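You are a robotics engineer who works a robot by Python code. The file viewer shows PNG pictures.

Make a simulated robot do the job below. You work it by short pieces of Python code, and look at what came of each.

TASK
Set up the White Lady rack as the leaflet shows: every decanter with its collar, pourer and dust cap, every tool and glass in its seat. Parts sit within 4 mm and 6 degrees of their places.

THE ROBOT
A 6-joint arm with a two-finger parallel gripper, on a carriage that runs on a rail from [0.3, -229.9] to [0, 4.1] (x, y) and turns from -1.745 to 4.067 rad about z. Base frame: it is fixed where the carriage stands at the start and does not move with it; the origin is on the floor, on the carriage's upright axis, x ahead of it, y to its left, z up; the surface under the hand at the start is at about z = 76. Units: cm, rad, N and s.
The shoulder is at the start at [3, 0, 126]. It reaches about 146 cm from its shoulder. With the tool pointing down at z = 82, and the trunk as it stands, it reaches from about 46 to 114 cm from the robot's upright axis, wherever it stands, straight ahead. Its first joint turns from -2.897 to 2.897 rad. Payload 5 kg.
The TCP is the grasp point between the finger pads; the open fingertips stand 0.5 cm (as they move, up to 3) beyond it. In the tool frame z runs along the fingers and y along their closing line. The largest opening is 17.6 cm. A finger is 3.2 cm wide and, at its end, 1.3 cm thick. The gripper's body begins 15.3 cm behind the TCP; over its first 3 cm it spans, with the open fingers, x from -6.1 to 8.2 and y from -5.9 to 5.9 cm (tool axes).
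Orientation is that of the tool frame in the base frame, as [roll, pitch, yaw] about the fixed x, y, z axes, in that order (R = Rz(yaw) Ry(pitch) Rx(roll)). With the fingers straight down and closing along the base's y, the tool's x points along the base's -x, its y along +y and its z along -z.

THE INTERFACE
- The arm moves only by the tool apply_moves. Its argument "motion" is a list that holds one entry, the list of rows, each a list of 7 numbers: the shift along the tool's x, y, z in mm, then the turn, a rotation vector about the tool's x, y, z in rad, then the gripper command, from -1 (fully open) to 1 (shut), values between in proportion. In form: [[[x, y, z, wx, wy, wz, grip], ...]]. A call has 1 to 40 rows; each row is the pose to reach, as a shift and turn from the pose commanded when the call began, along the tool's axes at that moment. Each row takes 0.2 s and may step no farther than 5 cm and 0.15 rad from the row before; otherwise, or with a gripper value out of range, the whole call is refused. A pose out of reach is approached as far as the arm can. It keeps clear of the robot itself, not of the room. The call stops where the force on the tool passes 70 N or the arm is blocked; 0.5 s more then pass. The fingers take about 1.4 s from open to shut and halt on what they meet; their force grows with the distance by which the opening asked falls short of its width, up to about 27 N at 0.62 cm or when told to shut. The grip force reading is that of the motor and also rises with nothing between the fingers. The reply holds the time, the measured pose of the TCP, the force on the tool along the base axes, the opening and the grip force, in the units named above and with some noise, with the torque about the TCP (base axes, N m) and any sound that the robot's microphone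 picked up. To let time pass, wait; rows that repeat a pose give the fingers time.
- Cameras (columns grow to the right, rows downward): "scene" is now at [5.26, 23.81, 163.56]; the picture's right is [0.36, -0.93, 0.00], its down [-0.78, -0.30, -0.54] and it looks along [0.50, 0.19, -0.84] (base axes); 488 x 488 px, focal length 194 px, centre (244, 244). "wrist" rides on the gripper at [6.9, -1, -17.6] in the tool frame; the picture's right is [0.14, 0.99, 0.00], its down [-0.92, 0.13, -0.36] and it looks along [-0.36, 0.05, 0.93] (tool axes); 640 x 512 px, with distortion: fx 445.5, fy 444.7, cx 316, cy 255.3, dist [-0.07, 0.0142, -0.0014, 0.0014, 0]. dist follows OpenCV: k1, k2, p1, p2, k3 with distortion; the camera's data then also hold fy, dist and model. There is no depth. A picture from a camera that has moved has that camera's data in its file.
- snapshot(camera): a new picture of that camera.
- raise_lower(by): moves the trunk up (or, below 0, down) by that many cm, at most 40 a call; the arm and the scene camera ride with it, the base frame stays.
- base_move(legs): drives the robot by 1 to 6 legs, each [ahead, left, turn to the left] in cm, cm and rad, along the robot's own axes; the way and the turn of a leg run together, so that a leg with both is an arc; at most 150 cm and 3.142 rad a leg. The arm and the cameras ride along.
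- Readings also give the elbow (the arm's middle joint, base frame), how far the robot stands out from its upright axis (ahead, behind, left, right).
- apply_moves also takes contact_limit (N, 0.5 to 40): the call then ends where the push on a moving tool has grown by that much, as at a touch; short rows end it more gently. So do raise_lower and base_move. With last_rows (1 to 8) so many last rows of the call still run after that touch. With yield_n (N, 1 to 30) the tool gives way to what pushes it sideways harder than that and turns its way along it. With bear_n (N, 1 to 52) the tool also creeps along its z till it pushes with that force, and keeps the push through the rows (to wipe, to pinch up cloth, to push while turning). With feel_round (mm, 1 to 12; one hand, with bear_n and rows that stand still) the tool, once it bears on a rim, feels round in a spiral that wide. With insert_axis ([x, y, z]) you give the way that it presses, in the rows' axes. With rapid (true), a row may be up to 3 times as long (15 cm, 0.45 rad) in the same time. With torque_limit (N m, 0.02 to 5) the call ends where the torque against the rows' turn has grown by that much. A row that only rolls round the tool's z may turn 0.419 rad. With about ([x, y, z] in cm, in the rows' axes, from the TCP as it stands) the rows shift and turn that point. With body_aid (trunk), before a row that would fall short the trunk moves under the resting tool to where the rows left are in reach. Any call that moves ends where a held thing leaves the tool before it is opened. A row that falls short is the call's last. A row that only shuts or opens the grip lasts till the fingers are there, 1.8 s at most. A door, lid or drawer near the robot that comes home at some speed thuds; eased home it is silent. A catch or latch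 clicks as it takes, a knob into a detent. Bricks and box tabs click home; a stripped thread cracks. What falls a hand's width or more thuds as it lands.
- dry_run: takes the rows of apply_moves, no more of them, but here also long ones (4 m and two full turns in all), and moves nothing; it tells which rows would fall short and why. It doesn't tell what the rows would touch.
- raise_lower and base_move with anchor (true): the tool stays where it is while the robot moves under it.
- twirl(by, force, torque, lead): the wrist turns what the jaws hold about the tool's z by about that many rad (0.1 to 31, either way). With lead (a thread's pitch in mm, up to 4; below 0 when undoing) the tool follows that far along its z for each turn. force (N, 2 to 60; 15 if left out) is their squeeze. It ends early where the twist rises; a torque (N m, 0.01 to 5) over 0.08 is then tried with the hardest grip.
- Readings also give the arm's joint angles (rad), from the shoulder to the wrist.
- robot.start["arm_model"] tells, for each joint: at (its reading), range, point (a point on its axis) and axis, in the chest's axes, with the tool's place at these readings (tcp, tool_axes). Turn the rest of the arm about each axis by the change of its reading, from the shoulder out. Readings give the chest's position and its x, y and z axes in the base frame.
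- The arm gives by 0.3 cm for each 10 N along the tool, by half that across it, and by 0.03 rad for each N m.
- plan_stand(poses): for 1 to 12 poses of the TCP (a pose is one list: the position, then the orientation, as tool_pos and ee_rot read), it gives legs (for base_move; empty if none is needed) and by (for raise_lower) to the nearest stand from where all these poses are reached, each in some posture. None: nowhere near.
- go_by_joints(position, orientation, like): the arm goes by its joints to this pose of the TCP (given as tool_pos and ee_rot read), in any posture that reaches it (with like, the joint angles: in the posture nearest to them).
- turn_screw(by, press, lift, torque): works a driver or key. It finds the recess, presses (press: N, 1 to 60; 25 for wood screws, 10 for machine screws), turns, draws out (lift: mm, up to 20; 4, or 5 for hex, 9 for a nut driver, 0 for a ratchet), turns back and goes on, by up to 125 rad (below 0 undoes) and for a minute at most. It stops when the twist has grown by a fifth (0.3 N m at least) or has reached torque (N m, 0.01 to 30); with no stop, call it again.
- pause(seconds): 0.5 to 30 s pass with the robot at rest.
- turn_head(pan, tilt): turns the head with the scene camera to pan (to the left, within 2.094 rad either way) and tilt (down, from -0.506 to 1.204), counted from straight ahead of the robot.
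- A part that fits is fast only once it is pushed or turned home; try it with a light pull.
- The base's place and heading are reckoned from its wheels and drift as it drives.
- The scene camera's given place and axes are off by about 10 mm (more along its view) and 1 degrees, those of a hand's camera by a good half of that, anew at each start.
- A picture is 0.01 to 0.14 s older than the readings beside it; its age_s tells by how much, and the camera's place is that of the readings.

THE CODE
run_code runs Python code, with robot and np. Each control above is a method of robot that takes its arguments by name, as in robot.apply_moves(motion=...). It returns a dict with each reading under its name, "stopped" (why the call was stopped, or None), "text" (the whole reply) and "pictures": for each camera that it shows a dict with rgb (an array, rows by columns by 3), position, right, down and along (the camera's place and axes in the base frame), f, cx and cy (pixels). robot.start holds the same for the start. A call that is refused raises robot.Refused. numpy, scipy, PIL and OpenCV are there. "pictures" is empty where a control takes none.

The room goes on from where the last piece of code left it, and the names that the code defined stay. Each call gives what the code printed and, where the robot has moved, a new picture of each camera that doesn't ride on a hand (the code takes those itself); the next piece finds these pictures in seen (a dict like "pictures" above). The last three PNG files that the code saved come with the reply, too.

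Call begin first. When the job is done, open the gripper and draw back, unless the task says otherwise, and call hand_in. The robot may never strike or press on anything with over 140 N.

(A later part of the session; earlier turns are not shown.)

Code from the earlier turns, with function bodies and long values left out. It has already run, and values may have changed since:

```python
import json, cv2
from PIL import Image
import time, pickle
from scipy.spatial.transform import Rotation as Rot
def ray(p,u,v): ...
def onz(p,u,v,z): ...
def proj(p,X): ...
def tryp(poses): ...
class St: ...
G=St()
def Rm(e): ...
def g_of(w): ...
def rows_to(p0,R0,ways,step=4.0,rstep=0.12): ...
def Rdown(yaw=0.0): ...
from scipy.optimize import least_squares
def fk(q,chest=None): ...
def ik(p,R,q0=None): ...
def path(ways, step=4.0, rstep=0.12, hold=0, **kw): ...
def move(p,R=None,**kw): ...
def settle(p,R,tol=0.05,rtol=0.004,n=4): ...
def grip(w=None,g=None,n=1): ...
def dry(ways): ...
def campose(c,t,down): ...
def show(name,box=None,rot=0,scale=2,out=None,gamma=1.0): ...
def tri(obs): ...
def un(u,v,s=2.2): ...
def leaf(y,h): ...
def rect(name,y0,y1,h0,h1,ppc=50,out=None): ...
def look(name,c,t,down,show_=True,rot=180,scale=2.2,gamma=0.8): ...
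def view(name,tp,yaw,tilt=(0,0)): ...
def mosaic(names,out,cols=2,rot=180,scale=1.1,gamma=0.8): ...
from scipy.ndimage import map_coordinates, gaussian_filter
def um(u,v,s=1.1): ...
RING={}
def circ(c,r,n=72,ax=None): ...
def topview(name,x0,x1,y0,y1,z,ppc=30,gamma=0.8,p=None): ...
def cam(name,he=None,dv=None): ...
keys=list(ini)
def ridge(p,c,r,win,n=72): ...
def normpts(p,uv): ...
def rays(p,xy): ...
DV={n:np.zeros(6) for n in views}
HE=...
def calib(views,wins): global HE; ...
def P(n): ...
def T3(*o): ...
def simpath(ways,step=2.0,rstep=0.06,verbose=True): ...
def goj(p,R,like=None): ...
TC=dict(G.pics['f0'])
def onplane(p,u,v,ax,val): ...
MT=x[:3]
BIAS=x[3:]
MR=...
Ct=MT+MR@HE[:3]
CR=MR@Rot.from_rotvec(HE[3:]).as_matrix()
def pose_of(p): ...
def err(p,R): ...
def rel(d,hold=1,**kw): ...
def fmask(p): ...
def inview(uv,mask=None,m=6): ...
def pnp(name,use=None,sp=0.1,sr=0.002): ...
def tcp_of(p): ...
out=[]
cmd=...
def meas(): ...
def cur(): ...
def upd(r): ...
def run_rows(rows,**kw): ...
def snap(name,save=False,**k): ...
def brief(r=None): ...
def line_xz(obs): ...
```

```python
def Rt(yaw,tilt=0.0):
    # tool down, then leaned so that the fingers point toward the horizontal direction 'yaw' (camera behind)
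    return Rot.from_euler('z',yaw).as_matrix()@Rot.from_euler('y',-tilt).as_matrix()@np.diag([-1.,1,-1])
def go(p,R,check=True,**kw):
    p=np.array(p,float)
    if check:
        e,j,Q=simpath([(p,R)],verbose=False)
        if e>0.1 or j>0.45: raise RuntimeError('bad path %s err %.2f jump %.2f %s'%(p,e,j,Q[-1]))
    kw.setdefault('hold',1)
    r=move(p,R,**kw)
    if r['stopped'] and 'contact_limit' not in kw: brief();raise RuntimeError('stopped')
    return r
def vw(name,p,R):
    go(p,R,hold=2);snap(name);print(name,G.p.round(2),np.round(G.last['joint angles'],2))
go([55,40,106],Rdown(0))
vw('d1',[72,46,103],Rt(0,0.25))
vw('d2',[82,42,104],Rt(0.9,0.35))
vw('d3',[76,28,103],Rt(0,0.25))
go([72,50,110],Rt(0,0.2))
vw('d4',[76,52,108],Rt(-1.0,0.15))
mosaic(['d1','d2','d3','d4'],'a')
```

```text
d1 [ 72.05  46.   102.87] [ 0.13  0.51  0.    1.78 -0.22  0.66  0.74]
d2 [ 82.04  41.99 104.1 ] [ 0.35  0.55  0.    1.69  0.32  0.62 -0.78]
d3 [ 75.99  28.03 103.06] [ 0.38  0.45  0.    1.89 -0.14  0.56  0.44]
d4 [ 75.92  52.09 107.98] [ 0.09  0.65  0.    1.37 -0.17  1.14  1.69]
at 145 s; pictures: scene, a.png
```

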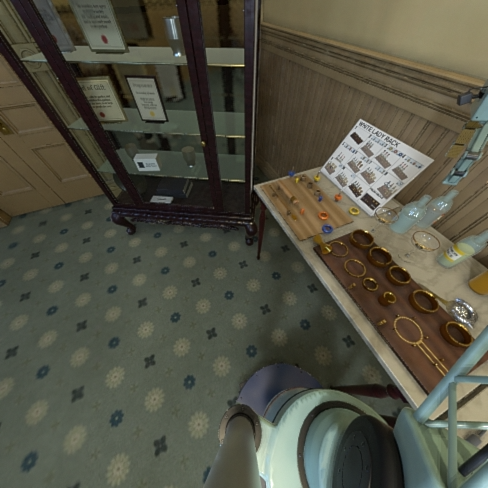

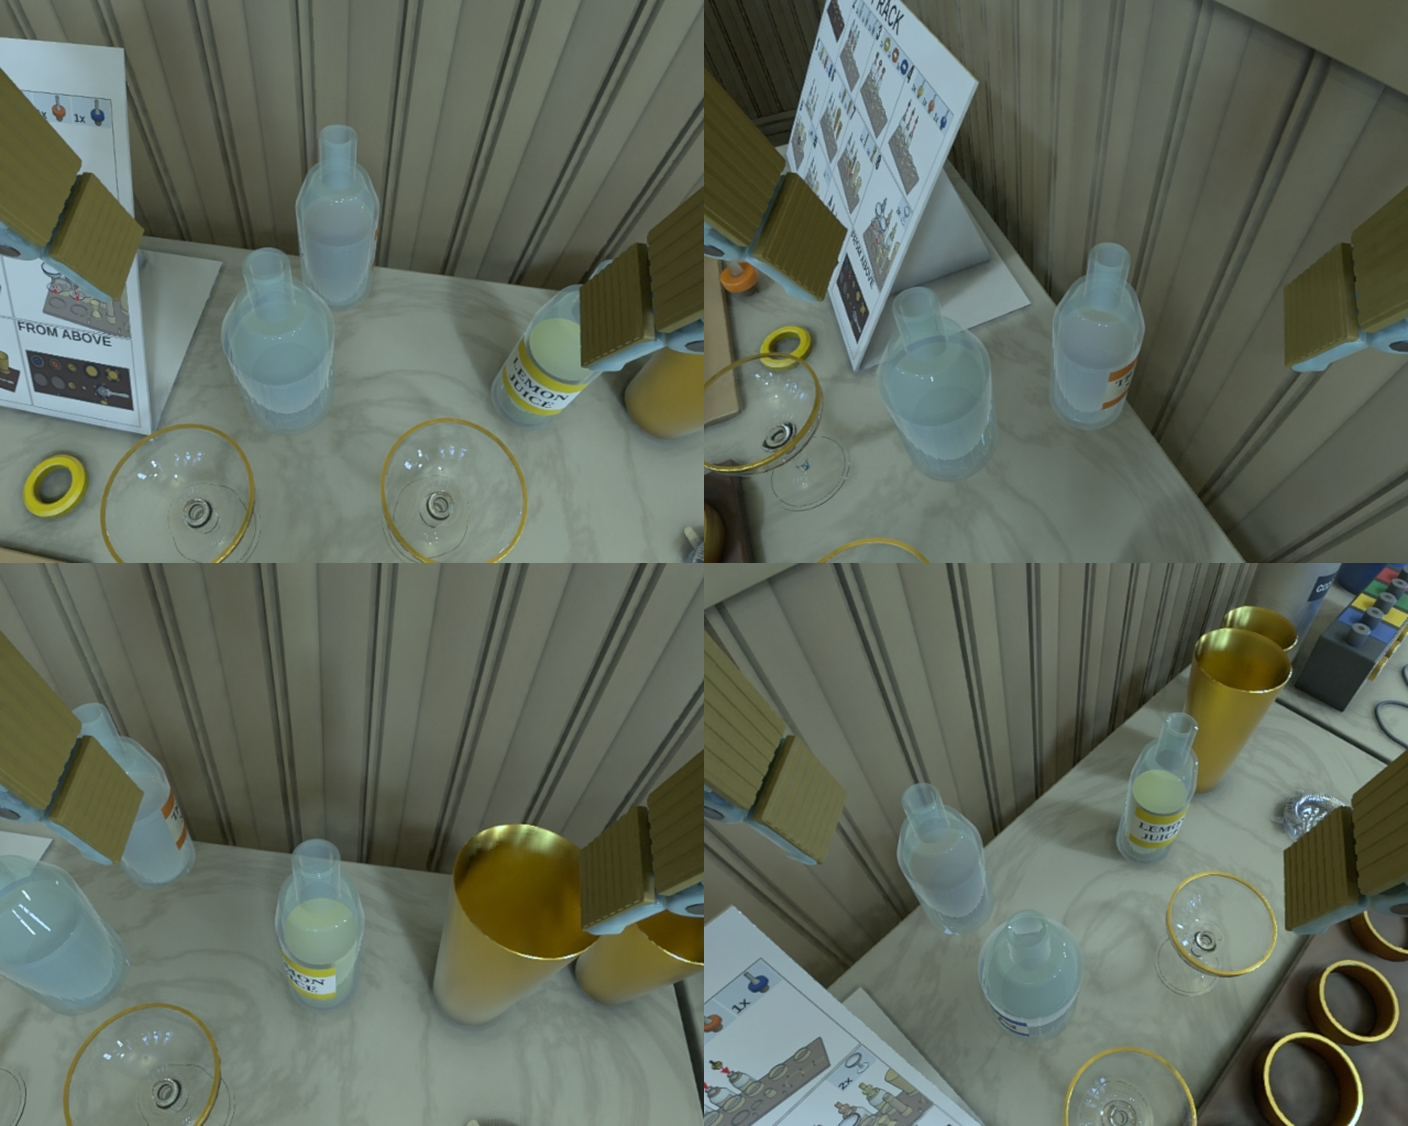

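```python
def frame_of(ax):
    ax=np.array(ax,float);ax/=np.linalg.norm(ax);e1=np.cross([0,1,0] if abs(ax[1])<0.8 else [1,0,0],ax);e1/=np.linalg.norm(e1);return np.stack([e1,np.cross(ax,e1),ax],1)
def outline(p,c,prof,ax=(0,0,1),n=160):
    F=frame_of(ax);a=np.linspace(0,2*np.pi,72,endpoint=False);cs=[]
    for z,r in prof: cs.append(proj(p,np.array(c)+np.stack([r*np.cos(a),r*np.sin(a),z+0*a],1)@F.T))
    al=np.vstack(cs)
    if np.abs(al).max()>1500: return np.zeros((0,2)),np.zeros((0,2))
    lo=al.min(0)-3;S=5;sz=((al.max(0)+3-lo)*S).astype(int);m=np.zeros(sz[::-1],np.uint8)
    for i in range(len(cs)-1): cv2.fillConvexPoly(m,cv2.convexHull(((np.vstack(cs[i:i+2])-lo)*S).round().astype(np.int32)),1)
    ct=max(cv2.findContours(m,cv2.RETR_EXTERNAL,cv2.CHAIN_APPROX_NONE)[0],key=len)[:,0].astype(float)
    ct=gaussian_filter(ct,(4,0),mode='wrap');t=np.roll(ct,-4,0)-np.roll(ct,4,0);nn=np.stack([-t[:,1],t[:,0]],1);nn/=np.linalg.norm(nn,axis=1)[:,None]+1e-9
    i=np.linspace(0,len(ct),min(n,len(ct)//6),endpoint=False).astype(int)
    return ct[i]/S+lo,nn[i]
def sdf_ray(o,d,c,prof,ax=(0,0,1),ret_z=False):
    F=frame_of(ax);o=(o-c)@F;d=d@F;d=d/np.linalg.norm(d,axis=1)[:,None]
    pr=np.array(prof,float);zs=pr[:,0];mid=np.array([0,0,(zs.min()+zs.max())/2]);L=np.hypot((zs.max()-zs.min())/2,pr[:,1].max())+.3
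    poly=np.vstack([[zs[0],-20],pr,[zs[-1],-20]]);A=poly[:-1];B=poly[1:]-A;BB=(B*B).sum(1)+1e-12
    def sd(t):
        X=o+d[:,None,:]*t[...,None];Q=np.stack([X[...,2],np.hypot(X[...,0],X[...,1])],-1)
        D=Q[...,None,:]-A;h=np.clip((D*B).sum(-1)/BB,0,1);dist=np.linalg.norm(D-h[...,None]*B,axis=-1).min(-1)
        ins=(Q[...,0]>zs[0])&(Q[...,0]<zs[-1])&(Q[...,1]<np.interp(Q[...,0],zs,pr[:,1]))
        return np.where(ins,-dist,dist),Q[...,0]
    t0=((mid-o)*d).sum(1)
    for w,n in[(L,41),(L/20,11),(L/100,9)]:
        t=t0[:,None]+np.linspace(-w,w,n);s,z=sd(t);j=s.argmin(1);t0=t[np.arange(len(t)),j]
    return (s.min(1),z[np.arange(len(t)),j]) if ret_z else s.min(1)
def edges(p,uv,nn,win,feat=None,thr=4):
    g=p['rgb'].astype(float) if feat is None else feat(p['rgb'].astype(float))[...,None]
    s=np.arange(-win-1.5,win+1.51,0.25);out=[];tt=np.stack([nn[:,1],-nn[:,0]],1)
    pr=0
    for k in(-1,0,1):
        X=(uv+k*tt)[:,None,:]+s[None,:,None]*nn[:,None,:]
        pr=pr+np.stack([map_coordinates(g[...,ch],[X[...,1],X[...,0]],order=1,mode='nearest') for ch in range(g.shape[2])],-1)/3
    gr=gaussian_filter(pr,(0,2.5,0),order=(0,1,0))*4
    gr=np.linalg.norm(gr,axis=-1) if feat is None else -gr[...,0]
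    gr[:,np.abs(s)>win]=0;j=gr.argmax(1);ok=(gr.max(1)>thr)&(np.abs(s[j])<win-0.1)
    i=np.arange(len(j));a,b,c=gr[i,np.clip(j-1,0,None)],gr[i,j],gr[i,np.clip(j+1,0,len(s)-1)]
    off=np.clip((a-c)/(2*(a-2*b+c)-1e-9),-.5,.5)*0.25
    return (uv+nn*(s[j]+off)[:,None]),ok
def getcam(v): return P(v) if isinstance(v,str) else v
def fitrev(views,x0,model,sig,wins=(5,3,2),feat=None,zr=None,thr=4,nomask=False,quiet=False):
    # model(x)->(c,prof,ax)
    x=np.array(x0,float);x0=x.copy();sig=np.array(sig,float);cams=[getcam(v) for v in views];masks=[np.zeros((512,640),np.uint8) if nomask else fmask(p) for p in cams]
    for win in wins:
        obs=[];c,prof,ax=model(x)
        for p,m in zip(cams,masks):
            uv,nn=outline(p,c,prof,ax)
            if len(uv)==0: obs.append(None);continue
            ok=inview(uv,m);uv,nn=uv[ok],nn[ok]
            if zr is not None and len(uv):
                _,z=sdf_ray(p['position'],rays(p,normpts(p,uv)),c,prof,ax,True);ok=(z>zr[0])&(z<zr[1]);uv,nn=uv[ok],nn[ok]
            if len(uv)<5: obs.append(None);continue
            e,ok=edges(p,uv,nn,win,feat,thr);e=e[ok]
            obs.append((p,rays(p,normpts(p,e)),e) if len(e)>4 else None)
        def f(x):
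            c,prof,ax=model(x);res=[(x-x0)/sig]
            for ob in obs:
                if ob is None: continue
                e=sdf_ray(ob[0]['position'],ob[1],c,prof,ax)/0.05;res.append(0.5*np.sign(e)*np.sqrt(np.log1p(e*e)))
            return np.concatenate(res)
        x=least_squares(lambda y:f(x0+y*sig),(x-x0)/sig+1e-6,diff_step=None,jac=lambda y:np.stack([(f(x0+(y+0.004*np.eye(len(y))[i])*sig)-f(x0+(y-0.004*np.eye(len(y))[i])*sig))/0.008 for i in range(len(y))],1),max_nfev=12,ftol=1e-4).x*sig+x0
    c,prof,ax=model(x)
    if not quiet: print('fit',x,[None if ob is None else (len(ob[1]),round(float(np.median(np.abs(sdf_ray(ob[0]['position'],ob[1],c,prof,ax)))),3)) for ob in obs])
    G.fit=(cams,c,prof,ax,obs);return x
def tiles(cams,c,prof,ax=(0,0,1),size=340,obs=None,gamma=0.75):
    ts=[]
    for k,p in enumerate(cams):
        p=getcam(p);uv,_=outline(p,c,prof,ax,n=70)
        if len(uv)==0: continue
        cc=(uv.min(0)+uv.max(0))/2;h=(uv.max(0)-uv.min(0)).max()/2*1.15+5;s=size/(2*h)
        M=np.array([[-s,0,size/2+s*cc[0]],[0,-s,size/2+s*cc[1]]])
        im=cv2.warpAffine((255*(p['rgb']/255.)**gamma).astype(np.uint8),M,(size,size),flags=cv2.INTER_CUBIC)
        for q in uv@M[:,:2].T+M[:,2]: cv2.circle(im,tuple((q*8).round().astype(int)),7,(255,0,255),-1,cv2.LINE_AA,3)
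        ts.append(im)
    return ts
def sheet(ts,out='a',cols=4):
    ts=list(ts)
    while len(ts)%cols: ts.append(ts[0]*0)
    Image.fromarray(np.vstack([np.hstack(ts[i:i+cols]) for i in range(0,len(ts),cols)])).save(out+'.png')
ZT=75.85
def dec_model(x): # x,y,R,rn,H,h1,h2,r2
    return np.array([x[0],x[1],ZT]),[(0,x[2]-0.3),(0.4,x[2]),(x[5],x[2]),(x[6],x[7]),(x[6]+0.3,x[3]),(x[4],x[3])],(0,0,1)
DEC={};ts=[];t0=time.time()
for k,x0,vs in[('gin',[78,51.6,3.8,1.4,19.4,12,15,2.3],['c17','d1','d2','f0']),('ora',[91.4,49.75,3.4,1.4,19.4,12,15,2.3],['c17','d1','d2','d4']),('lem',[81.1,30.65,2.9,1.4,19.4,12,15,2.1],['c17','c18','d3','d4'])]:
    DEC[k]=fitrev(vs,x0,dec_model,[.3,.3,.3,.2,.4,1,1,.4],thr=2);ts+=tiles(*G.fit[:4])
sheet(ts);print(time.time()-t0)
```

```text
fit [78.  51.6  3.8  1.4 19.4 12.  15.   2.3] [(112, 0.094), (101, 0.046), (89, 0.07), (101, 0.084)]
fit [91.4  49.75  3.4   1.4  19.4  12.   15.    2.3 ] [(114, 0.113), (99, 0.104), (91, 0.113), (99, 0.119)]
fit [81.1  30.65  2.9   1.4  19.4  12.   15.    2.1 ] [(113, 0.086), (133, 0.095), (103, 0.076), (143, 0.097)]
9.295804738998413
at 145 s; pictures: a.png
```

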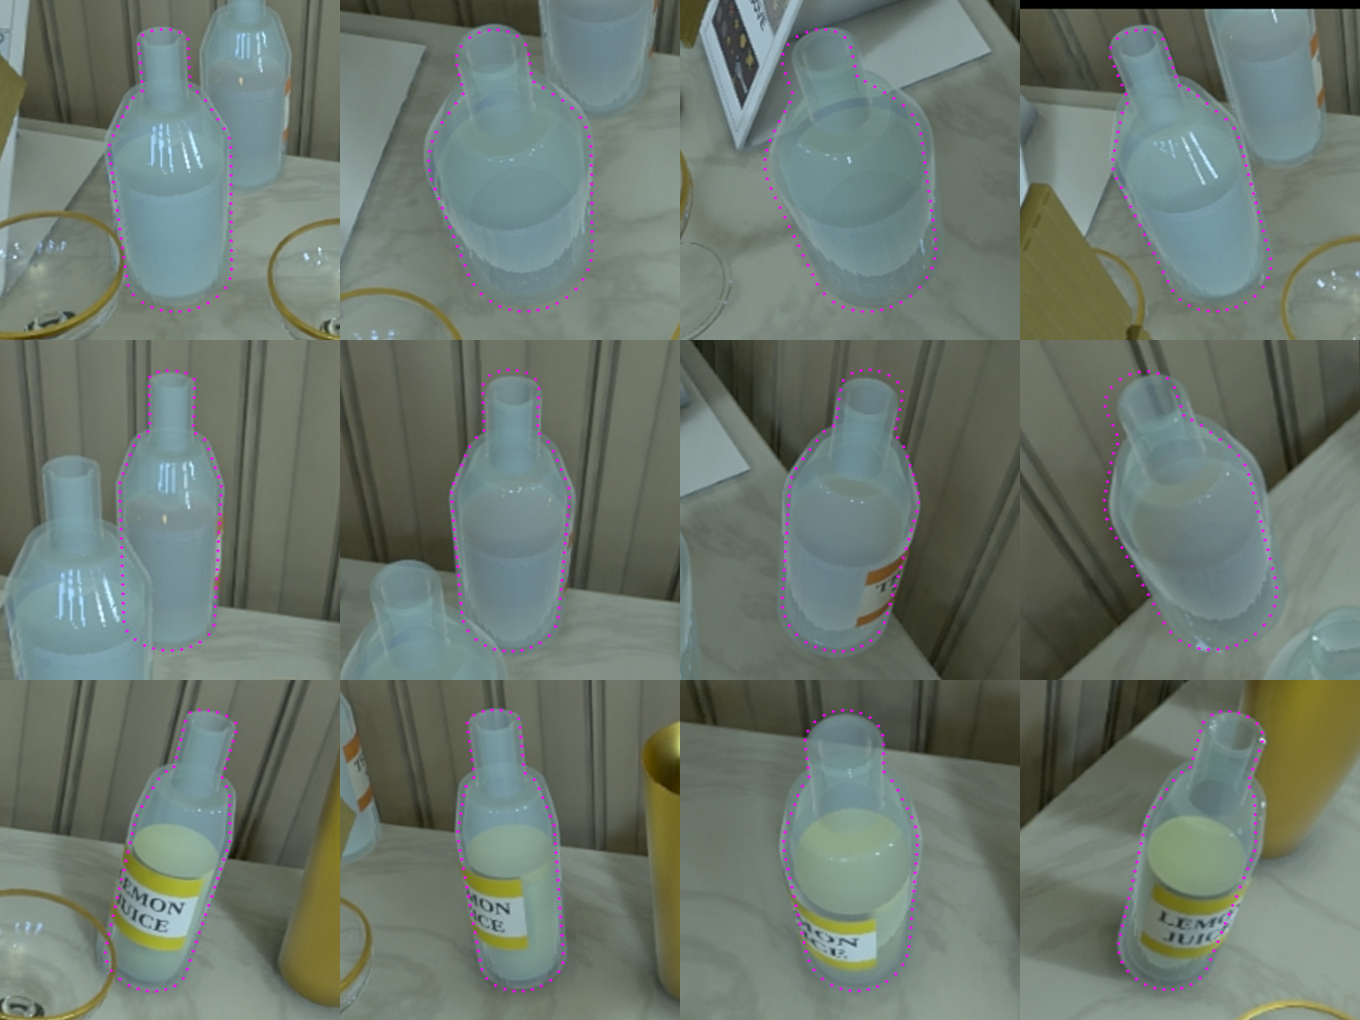

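```python
def fitrev(views,x0,model,sig,wins=(5,3,2),feat=None,zr=None,thr=4,nomask=False,quiet=False):
    x=np.array(x0,float);x0=x.copy();sig=np.array(sig,float);cams=[getcam(v) for v in views];masks=[np.zeros((512,640),np.uint8) if nomask else fmask(p) for p in cams]
    for win in wins:
        obs=[];c,prof,ax=model(x)
        for p,m in zip(cams,masks):
            uv,nn=outline(p,c,prof,ax)
            if len(uv)==0: obs.append(None);continue
            ok=inview(uv,m);uv,nn=uv[ok],nn[ok]
            if zr is not None and len(uv):
                _,z=sdf_ray(p['position'],rays(p,normpts(p,uv)),c,prof,ax,True);ok=(z>zr[0])&(z<zr[1]);uv,nn=uv[ok],nn[ok]
            if len(uv)<5: obs.append(None);continue
            e,ok=edges(p,uv,nn,win,feat,thr);e=e[ok]
            obs.append((p,rays(p,normpts(p,e)),e) if len(e)>4 else None)
        def f(x):
            c,prof,ax=model(x)
            return np.concatenate([sdf_ray(ob[0]['position'],ob[1],c,prof,ax) for ob in obs if ob is not None])
        for it in range(3):
            r0=f(x);J=np.stack([(f(x+0.05*sig[i]*np.eye(len(x))[i])-r0)/0.05 for i in range(len(x))],1)
            dy=np.zeros(len(x));sc=max(0.03,0.018*win)
            for k in range(6):
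                w=0.15/0.05**2/(1+((r0+J@dy)/sc)**2)
                dy=-np.linalg.solve(J.T@(J*w[:,None])+np.eye(len(x)),J.T@(w*r0)+(x-x0)/sig)
            x=x+dy*sig
    c,prof,ax=model(x)
    if not quiet: print('fit',x,[None if ob is None else (len(ob[1]),round(float(np.median(np.abs(sdf_ray(ob[0]['position'],ob[1],c,prof,ax)))),3)) for ob in obs])
    G.fit=(cams,c,prof,ax,obs);return x
def dec_model(x): # x,y,R,rn,H,h1,h2,r2,z0
    return np.array([x[0],x[1],ZT]),[(x[8],x[2]-0.3),(x[8]+0.4,x[2]),(x[5],x[2]),(x[6],x[7]),(x[6]+0.3,x[3]),(x[4],x[3])],(0,0,1)
DEC={};ts=[];t0=time.time()
for k,x0,vs in[('gin',[78.15,51.7,3.85,1.4,19.3,12.5,15,2.5,0],['c17','d1','d2','f0']),('ora',[91.35,49.7,3.45,1.4,19.3,12.5,15,2.5,0],['c17','d1','d2','d4']),('lem',[81.15,30.65,2.95,1.4,19.3,12.5,15,2.3,0],['c17','c18','d3','d4'])]:
    DEC[k]=fitrev(vs,x0,dec_model,[.3,.3,.3,.2,.4,1,1,.4,.3],thr=2,wins=(3,2,2,1.5));ts+=tiles(*G.fit[:4])
sheet(ts);print(time.time()-t0)
```

```text
fit [78.443 51.788  4.005  1.406 19.297 11.907 15.219  2.459  0.133] [(128, 0.081), (149, 0.017), (128, 0.019), (137, 0.044)]
fit [91.045 49.522  3.582  1.407 19.278 12.068 15.038  2.55   0.283] [(107, 0.134), (144, 0.041), (156, 0.022), (149, 0.027)]
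fit [81.045 30.604  3.043  1.387 19.4   12.37  15.219  2.486  0.42 ] [(112, 0.086), (150, 0.053), (137, 0.036), (141, 0.044)]
11.725802659988403
at 145 s; pictures: a.png
```

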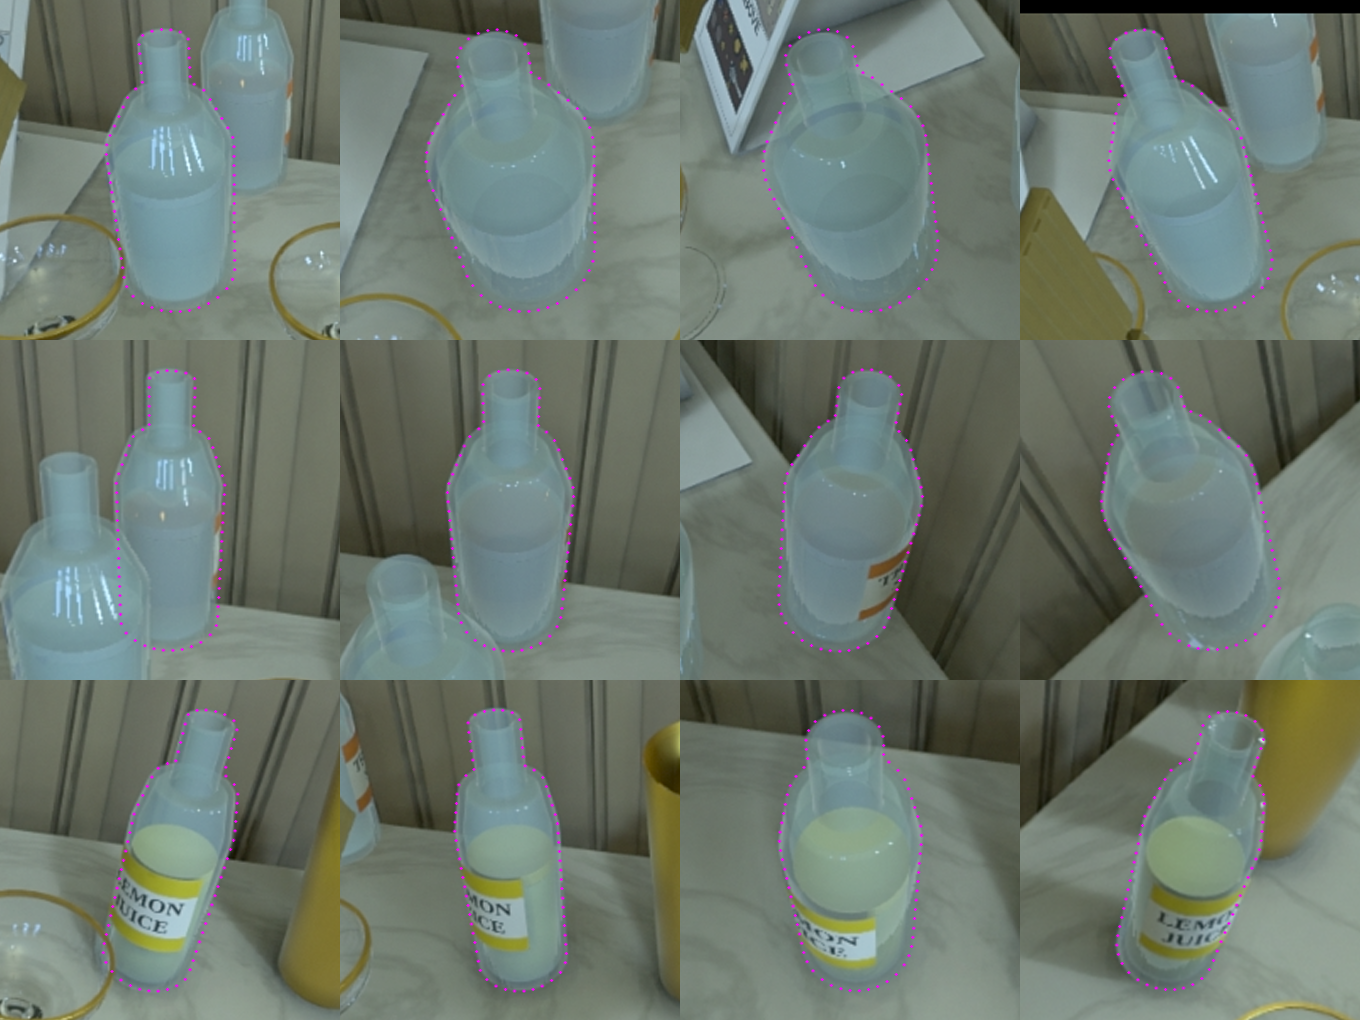

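```python
from PIL import ImageDraw
def unwrap(name,c,R,z0,z1,a0=0,a1=360,ppd=3.6,ppc=18):
    p=P(name);a=np.radians(np.arange(a0,a1,1/ppd));z=np.arange(z1,z0,-1/ppc);A,Z=np.meshgrid(a,z)
    X=np.stack([c[0]+R*np.cos(A),c[1]+R*np.sin(A),Z],-1);vis=((p['position'][:2]-X[...,:2])*np.stack([np.cos(A),np.sin(A)],-1)).sum(-1)>0
    uv=proj(p,X.reshape(-1,3)).reshape(*A.shape,2).astype(np.float32)
    im=cv2.remap(p['rgb'],uv[...,0],uv[...,1],cv2.INTER_CUBIC);im=(255*(im/255.)**.75*vis[...,None]).astype(np.uint8)
    im=Image.fromarray(im);d=ImageDraw.Draw(im)
    for t in range(int(np.ceil(a0/10)*10),a1,10):
        d.line([((t-a0)*ppd,0),((t-a0)*ppd,8)],fill=(255,0,255));d.text(((t-a0)*ppd-8,9),str(t),fill=(255,255,255))
    d.text((2,30),name,fill=(255,255,0));return np.array(im)
ims=[unwrap(n,DEC[k],DEC[k][2]+0.02,ZT+2,ZT+11) for k,n in[('lem','d4'),('lem','c17'),('lem','d1'),('ora','d2'),('gin','l0'),('gin','d4')]]
Image.fromarray(np.vstack(ims)).save('a.png')
```

```text
at 145 s; pictures: a.png
```

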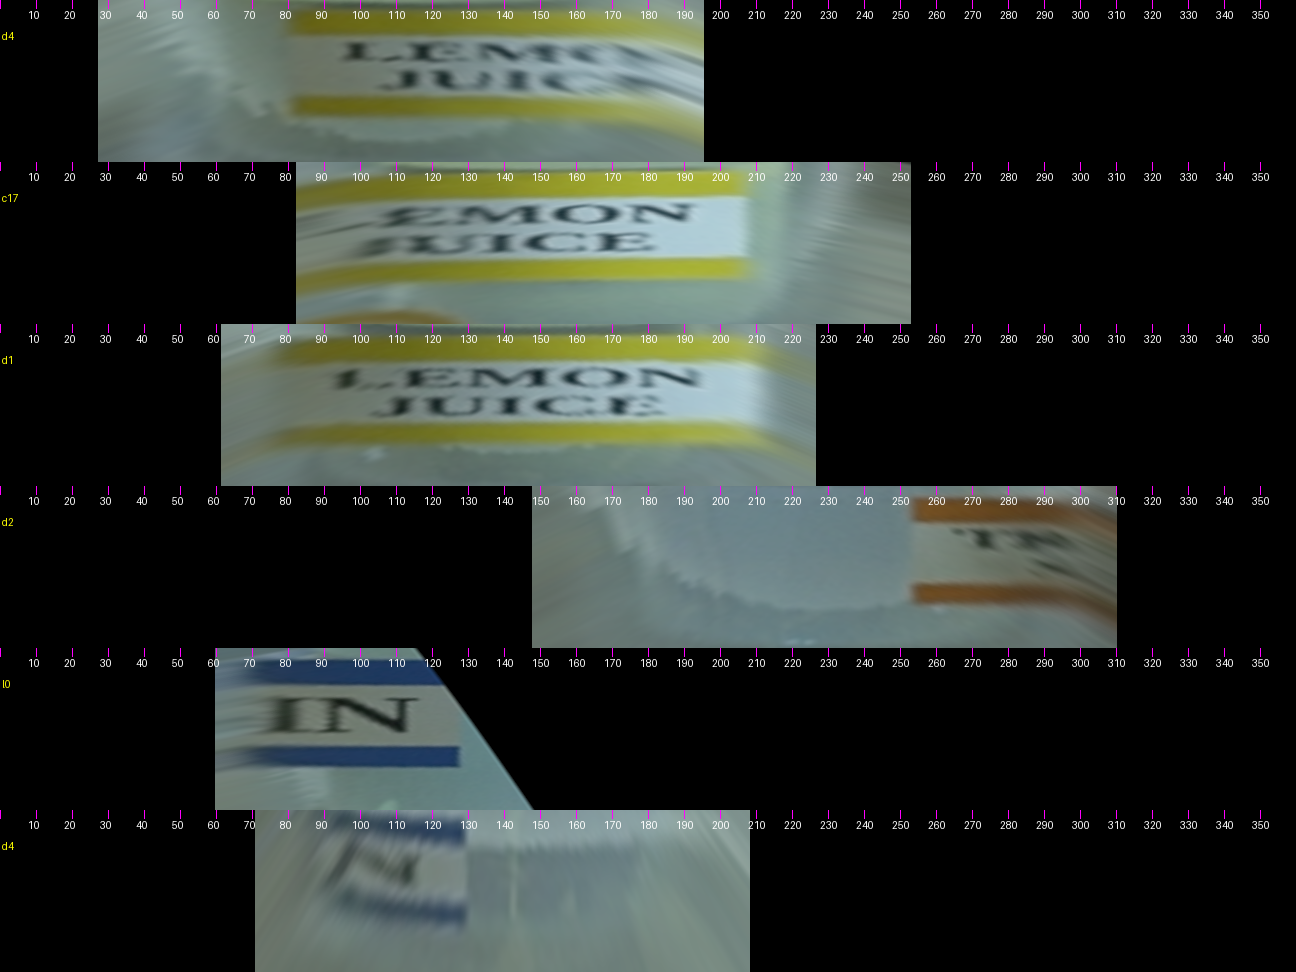

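```python
def fine(p,R,tol=0.06,n=3):
    p=np.array(p,float)
    for i in range(n):
        if np.linalg.norm(G.p-p)<tol: break
        go(p,R,check=False)
def mf(n=3):
    r=run_rows([[0,0,0,0,0,0,G.grip]]*n);return np.array(r['mean force'])
Rg=Rt(-0.5)
go([76,50,108],Rg);grip(w=7)
c=DEC['gin'][:2]
go([*c,100],Rg);fine([*c,100],Rg);brief();snap('g1')
x=fitrev(['g1'],DEC['gin'],dec_model,[.2,.2,1e-3,1e-3,1e-3,1e-3,1e-3,1e-3,1e-3],thr=2,wins=(4,2,2))
t=tiles(*G.fit[:4],size=563);Image.fromarray(np.hstack([np.array(show('g1',rot=180,scale=1.1,gamma=.8,out='b')),t[0]])).save('b.png')
print(mf(),G.last.keys())
```

```text
t 149.7 p [78.43 51.74 99.99] F [0.5, -0.7, 0.8] T [0.04, -0.02, 0.0] w 7.02 gf 0.2 q [0.17, 0.72, 0.0, 1.4, 0.0, 1.02, 1.04] 
fit [78.408 51.822  4.005  1.406 19.297 11.907 15.219  2.459  0.133] [(152, 0.012)]
[-0.08  0.4  -0.22] dict_keys(['stopped', 'text', 't', 'tool_pos', 'ee_rot', 'wrist_force', 'mean force', 'wrist_torque', 'grip_width', 'grip_force', 'joint angles', 'elbow', "joints allow a turn about the tool's z of", 'trunk travel left (down, up)', 'robot x, y, heading', 'stands out', 'chest position', 'chest axes', 'head pan, tilt', 'pictures'])
at 150 s; pictures: scene, b.png
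```

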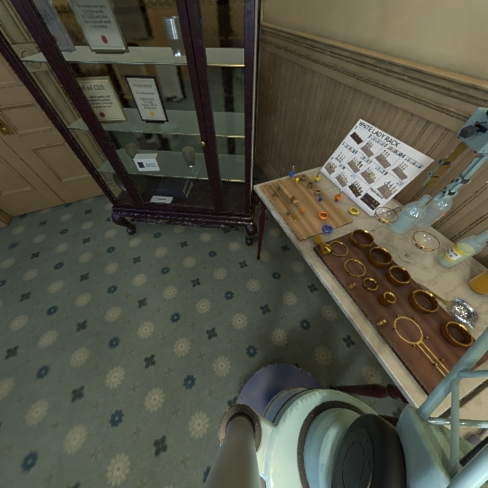

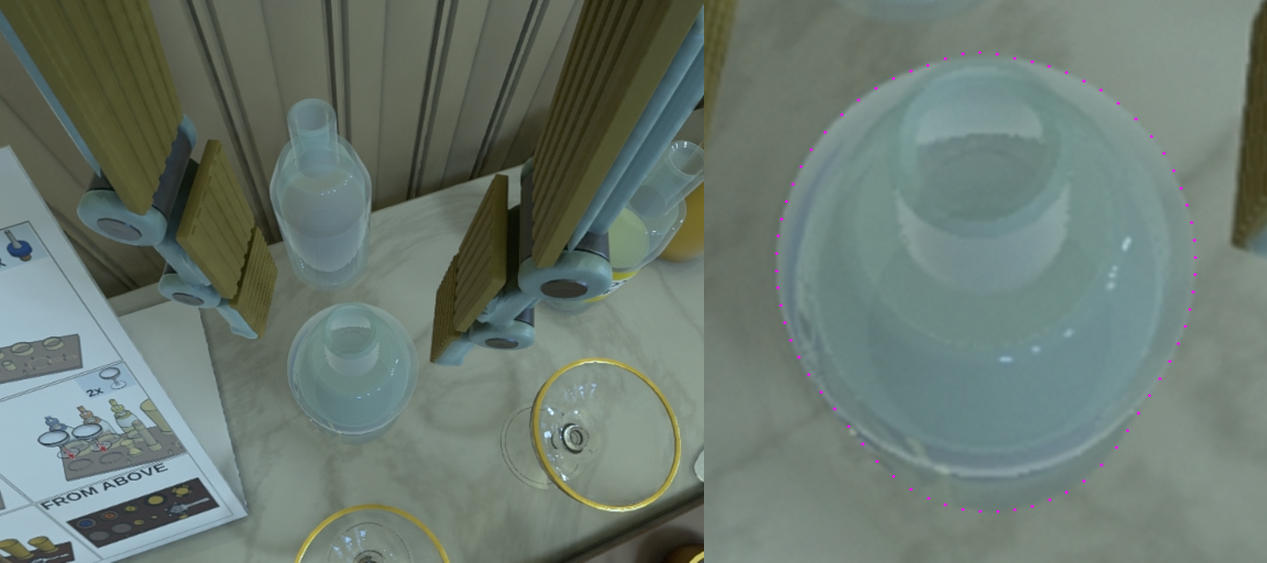

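```python
def close(w0,w1=None,full=True,hold=3):
    # slow close from the present opening to w0, then squeeze
    w=G.last['grip_width'];rows=[[0,0,0,0,0,0,g_of(x)] for x in np.arange(w-0.6,w0,-0.6)]
    rows+= [[0,0,0,0,0,0,g_of(w0)]]
    rows+= [[0,0,0,0,0,0,(1.0 if full else g_of(w1))]]*hold
    return run_rows(rows)
def down(p,R,lim=5,step=0.5,**kw):
    return move(p,R,step=step,contact_limit=lim,hold=0,**kw)
c=np.array([78.42,51.80])
down([*c,94.5],Rg,lim=6,step=1);brief()
fine([*c,94.5],Rg)
close(2.6);brief();snap('g2')
move([*c,96.5],Rg,step=0.7,hold=3);brief();snap('g3')
mosaic(['g2','g3'],'a')
```

```text
t 152.9 p [78.43 51.75 94.53] F [-0.8, 0.2, -0.3] T [0.02, -0.02, -0.03] w 7.02 gf 0.1 q [0.17, 0.76, 0.0, 1.44, 0.0, 0.94, 1.04] 
t 155.4 p [78.43 51.75 94.53] F [0.3, 0.6, 0.1] T [-0.02, 0.05, -0.01] w 2.74 gf 26.0 q [0.17, 0.76, 0.0, 1.44, 0.0, 0.94, 1.04] 
   > mean force: [-0.04, -0.19, -0.02]
t 156.7 p [78.42 51.82 96.47] F [-0.1, -0.2, -5.8] T [0.02, 0.0, 0.0] w 2.74 gf 26.7 q [0.17, 0.75, 0.0, 1.42, 0.0, 0.97, 1.04] 
   > mean force: [-0.05, 0.06, -5.19]
at 157 s; pictures: scene, a.png
```

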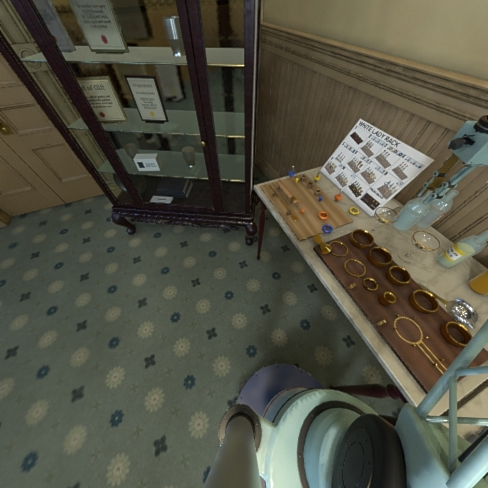

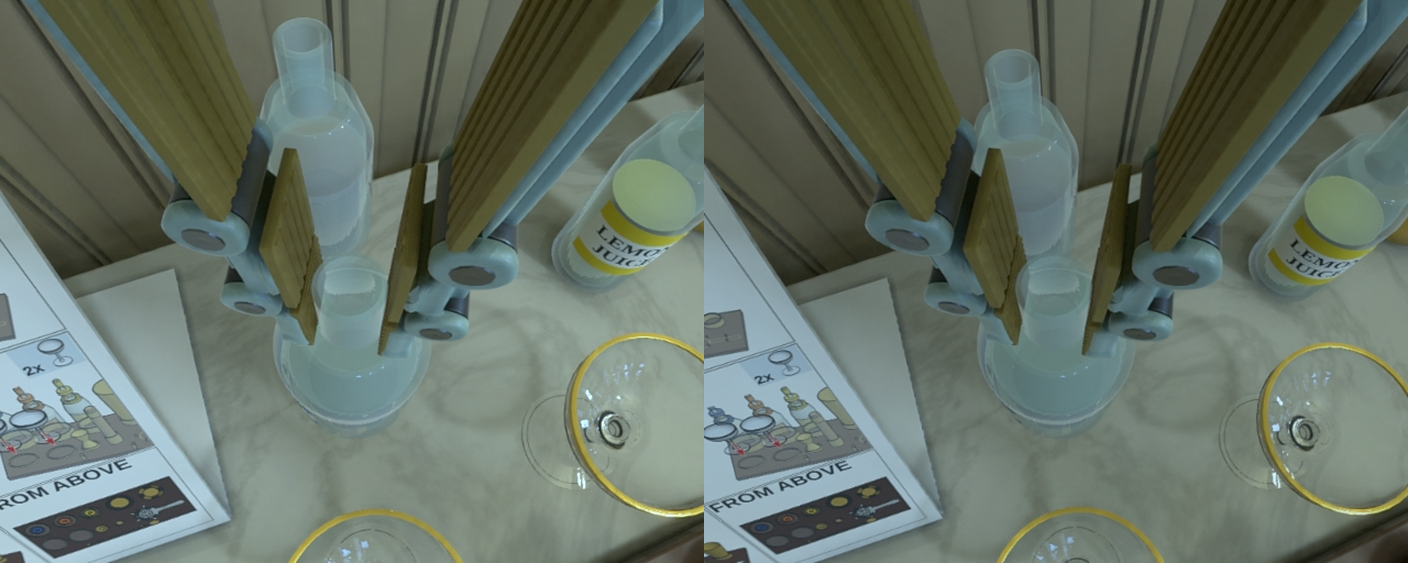

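```python
def toolcam(name):
    p=dict(G.pics[name]);p['position']=Ct;p['right'],p['down'],p['along']=CR.T;return p
go([*c,110],Rg,step=2)
Rp=Rt(-0.5+np.radians(101));s=RING['S1'][:2]
go([*s,110],Rp,step=2,rstep=0.1)
go([*s,100.2],Rp,step=1.5);fine([*s,100.2],Rp);brief();snap('g4')
print(pnp('g4',use=['S2','S3','G1','G2','J']),tcp_of(P('g4'))[0])
d=DEC['gin']
def held_dec(x): # base centre xyz, lean
    return np.array(x[:3]),dec_model(d)[1],(x[3],x[4],1)
x=fitrev(['g4'],[*s,100.2-18.68,0,0],held_dec,[.1,.1,.1,.003,.003],thr=2,wins=(3,2,2))
t=tiles(*G.fit[:4],size=563);Image.fromarray(np.hstack([np.array(show('g4',rot=180,scale=1.1,gamma=.8,out='b')),t[0]])).save('b.png');print(s)
```

```text
t 165.1 p [ 55.39  52.44 100.2 ] F [-0.9, -0.2, -5.9] T [-0.01, -0.01, -0.01] w 2.74 gf 26.7 q [-0.01, 0.48, 0.0, 1.87, 0.0, 0.79, -0.55] 
[-0.018 -0.071 -0.031 -0.    -0.001  0.   ] [ 55.382  52.357 100.166]
fit [55.312 52.339 81.493  0.    -0.001] [(87, 0.01)]
[55.389 52.436]
at 165 s; pictures: scene, b.png
```

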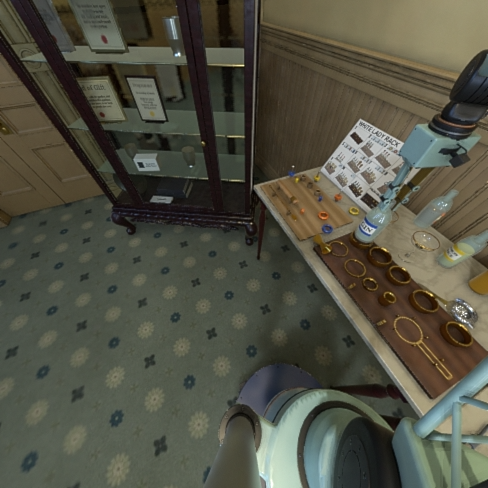

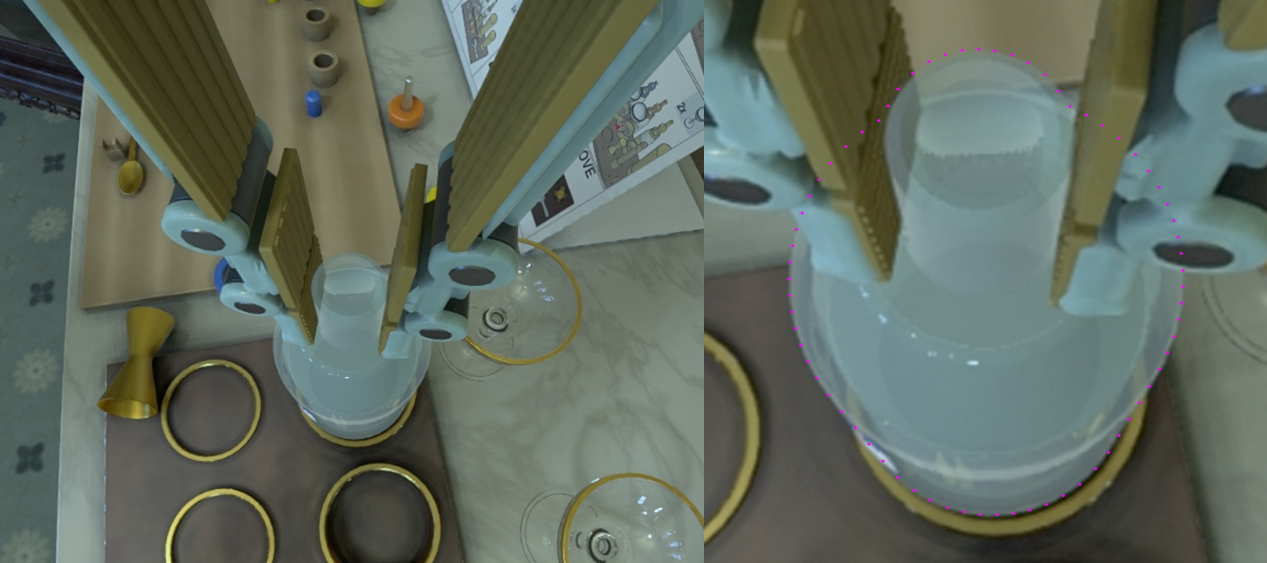

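```python
t=s+np.array([0.07,0.09])
go([*t,100.0],Rp)
down([*t,95.9],Rp,lim=4,step=0.4);brief();print(mf())
snap('g5');show('g5',rot=180,scale=1.3,gamma=.8,out='b')
```

```text
t 169.0 p [55.47 52.58 96.16] F [0.9, 0.0, -6.0] T [-0.02, 0.02, 0.0] w 2.74 gf 26.6 q [-0.01, 0.53, 0.0, 1.9, -0.0, 0.71, -0.54] STOP stopped in row 11: the force on the tool changed by as much as was asked; the commanded pose now lies on the row's line, as far along as the tool got
   > stopped in row 11: the force on the tool changed by as much as was asked; the commanded pose now lies on the row's line, as far along as the tool got
[ 0.    0.25 -5.58]
at 170 s; pictures: scene, b.png
```

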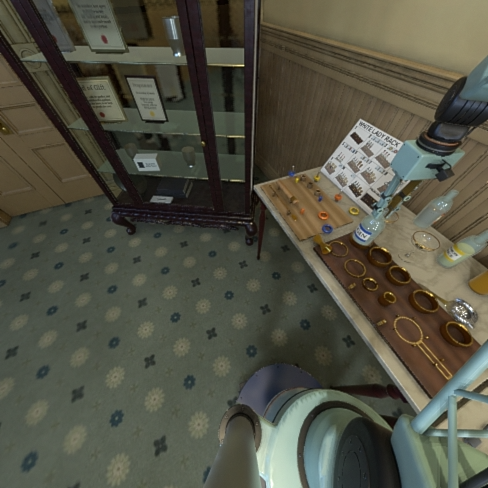

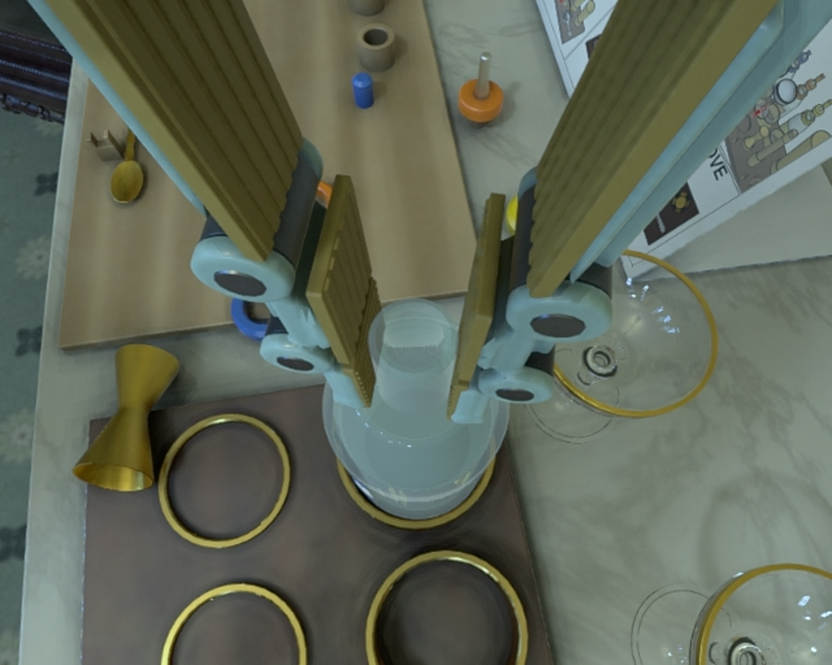

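```python
def creep(ftarget,dz=0.06,n=10,d=(0,0,-1)):
    for i in range(n):
        p0,R0=cur();row=[*map(float,R0.T@np.array(d)*dz*10),0,0,0,G.grip]
        r=run_rows([row]*5);f=np.array(r['mean force']);print('  z %.2f'%G.p[2],f)
        if -(f@np.array(d))>ftarget: return True
    return False
def release(w,step=0.4):
    w0=G.last['grip_width']
    return run_rows([[0,0,0,0,0,0,g_of(x)] for x in [w0+0.2,w0+0.5,w0+0.9]+list(np.arange(w0+1.5,w,0.8))+[w,w] if x<=w+1e-6])
ok=creep(-1.0)
if ok:
    release(6.0);brief()
    go([*t,106],Rp,step=2);snap('g6')
    x=fitrev(['g6'],[*s,77.6,0,0],held_dec,[.1,.1,.1,.003,.003],thr=2,wins=(3,2,2))
    show('g6',rot=180,scale=1.3,gamma=.8,out='b')
```

```text
z 96.10 [ 0.59 -0.21 -3.36]
  z 96.04 [ 0.52  0.09 -3.44]
  z 95.98 [0.89 1.18 0.2 ]
t 176.3 p [55.47 52.58 95.98] F [-0.3, -0.1, 0.5] T [0.01, 0.02, 0.0] w 5.97 gf 0.1 q [-0.01, 0.52, 0.0, 1.91, 0.0, 0.7, -0.55] 
   > mean force: [0.0, 0.04, -0.5]
fit [55.486 52.433 77.489  0.001 -0.003] [(149, 0.019)]
at 178 s; pictures: scene, b.png
```

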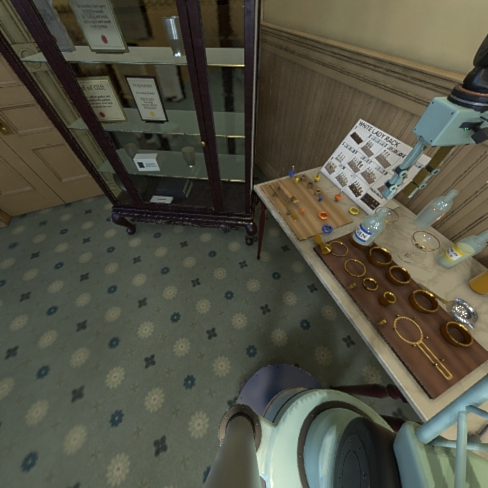

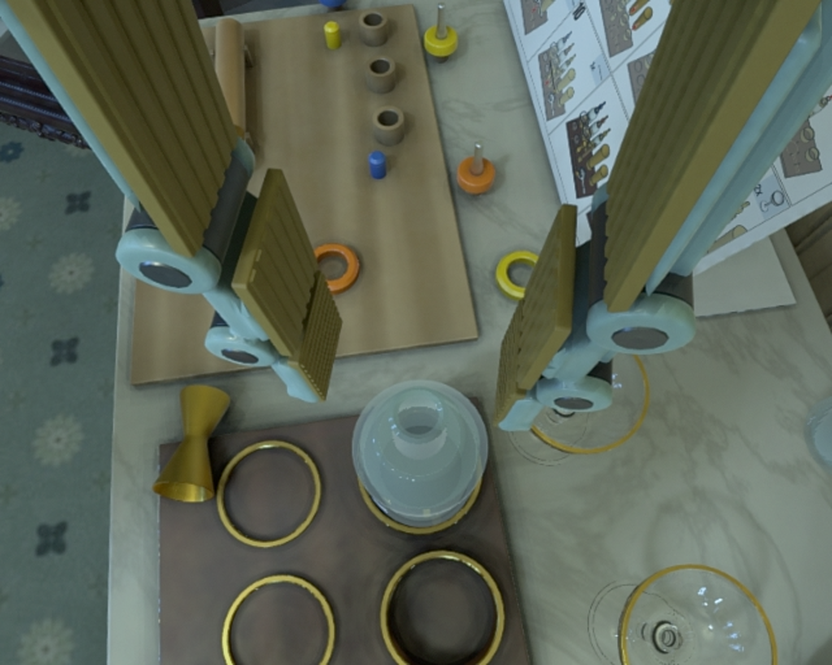

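```python
c=DEC['ora'][:2];s=RING['S2'][:2]
for y0,tl in[(0.5,0.42),(0.7,0.42),(0.3,0.4)]:
    Rg=Rt(y0,tl);Rp=Rt(y0-np.radians(127),tl)
    simpath([([72,48,108],Rg),([*c,94.7],Rg),([82,47,99],Rg),([78,46,112],Rg),([60,42,112],Rt(y0-1.1,tl)),([*s,112],Rp),([*s,96],Rp)])
Rg=Rt(0.5,0.42);Rp=Rt(0.5-np.radians(127),0.42)
go([72,48,108],Rg)
pg=np.array([*c,94.75]);go(pg-Rg[:,2]*7,Rg);fine(pg-Rg[:,2]*7,Rg);snap('o1');brief()
x=fitrev(['o1'],DEC['ora'],dec_model,[.2,.2,1e-3,1e-3,1e-3,1e-3,1e-3,1e-3,1e-3],thr=2,wins=(4,2,2))
def dual(name,out='b'):
    t=tiles(*G.fit[:4],size=563);Image.fromarray(np.hstack([np.array(show(name,rot=180,scale=1.1,gamma=.8,out=out)),t[-1]])).save(out+'.png')
dual('o1')
```

```text
err 0.00 maxjump 0.12 min|q6| 0.36 end [-0.03   0.599  0.     1.832 -0.301  1.063  2.648]
err 0.00 maxjump 0.12 min|q6| 0.39 end [-0.057  0.578  0.     1.877 -0.376  1.002  2.535]
err 0.00 maxjump 0.11 min|q6| 0.41 end [ 0.004  0.608  0.     1.806 -0.22   1.09   2.759]
t 182.9 p [ 88.54  48.15 101.14] F [-0.2, -0.6, 0.0] T [-0.01, 0.0, 0.02] w 5.97 gf 0.0 q [0.26, 0.65, 0.0, 1.59, 0.05, 0.48, -0.09] 
fit [91.008 49.591  3.582  1.407 19.278 12.068 15.038  2.55   0.283] [(156, 0.011)]
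at 183 s; pictures: scene, b.png
```

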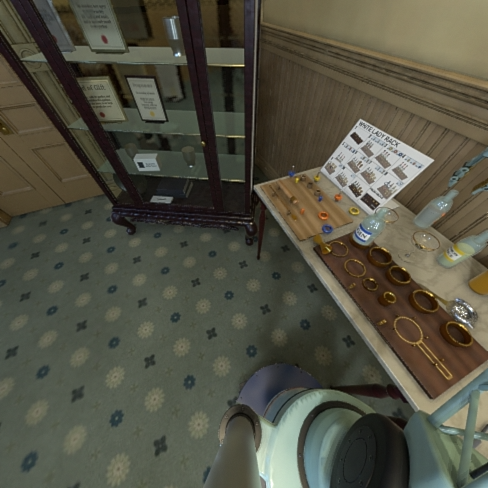

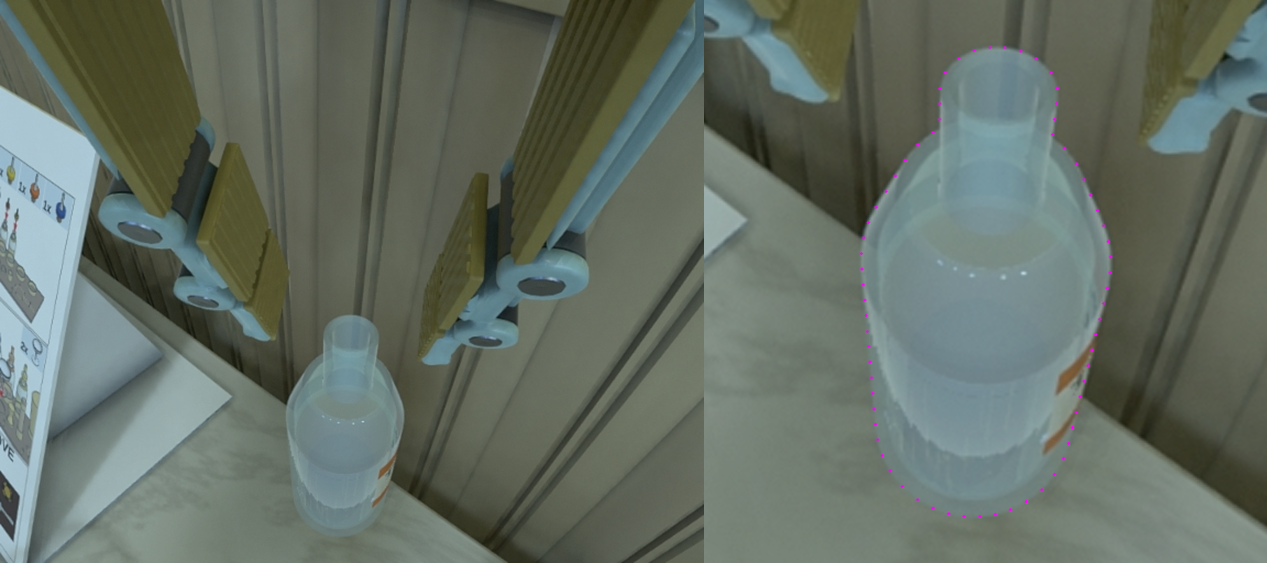

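```python
c=np.array([91.02,49.56]);dirv=np.array([np.cos(.5),np.sin(.5),0])
pg=np.array([*c,94.85])-0.3*dirv
r=down(pg,Rg,lim=6,step=1);brief();assert not r['stopped']
fine(pg,Rg);close(2.6);brief();assert 2.5<G.last['grip_width']<3
off=Rg.T@(np.array([*c,ZT])-G.p)   # base of the bottle in the tool frame
go(pg+[0,0,2],Rg,step=0.7,hold=3);brief()
go([82,47,99],Rg,step=1.5);go([78,46,113],Rg,step=2)
path([([62,42,113],Rt(0.5-1.1,0.42)),([*s,113],Rp)],step=2,rstep=0.1);brief()
ph=np.array([*s,81.4])-Rp@off
go(ph+[0,0,10],Rp);go(ph,Rp,step=1.5);fine(ph,Rp);brief();snap('o2')
print(pnp('o2',use=['S3','G1','G2','J','M','T1']),tcp_of(P('o2'))[0])
d=DEC['ora']
x=fitrev(['o2'],[*s,81.4,0,0],held_dec,[.15,.15,.1,.005,.005],thr=2,wins=(4,2,2));dual('o2');print(s)
```

```text
t 186.0 p [90.73 49.48 94.76] F [0.1, 0.0, 0.2] T [0.01, 0.01, 0.04] w 5.97 gf 0.1 q [0.26, 0.74, 0.0, 1.56, 0.05, 0.42, -0.09] 
t 188.7 p [90.78 49.39 94.85] F [0.1, 0.5, 0.3] T [-0.07, 0.0, 0.01] w 2.77 gf 26.2 q [0.26, 0.74, 0.0, 1.56, 0.05, 0.42, -0.09] 
   > mean force: [-0.19, 0.3, 0.12]
t 190.1 p [90.75 49.4  96.82] F [-1.2, -0.2, -5.1] T [-0.03, 0.04, -0.02] w 2.77 gf 26.7 q [0.26, 0.72, 0.0, 1.55, 0.05, 0.45, -0.09] 
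   > mean force: [-0.1, -0.09, -4.55]
t 199.2 p [ 55.39  42.46 112.93] F [-0.3, -0.2, -4.2] T [0.0, 0.02, -0.03] w 2.77 gf 26.5 q [-0.03, 0.45, 0.0, 1.69, -0.27, 1.35, 2.56] 
t 202.7 p [ 55.41  42.73 100.4 ] F [0.2, 0.1, -5.0] T [0.0, -0.02, 0.01] w 2.77 gf 26.0 q [-0.03, 0.56, 0.0, 1.8, -0.29, 1.13, 2.62] 
[-0.06   0.025 -0.075  0.    -0.001 -0.001] [ 55.35   42.756 100.325]
fit [55.391 42.526 81.359 -0.003  0.   ] [(104, 0.011)]
[55.406 42.437]
at 203 s; pictures: scene, b.png
```

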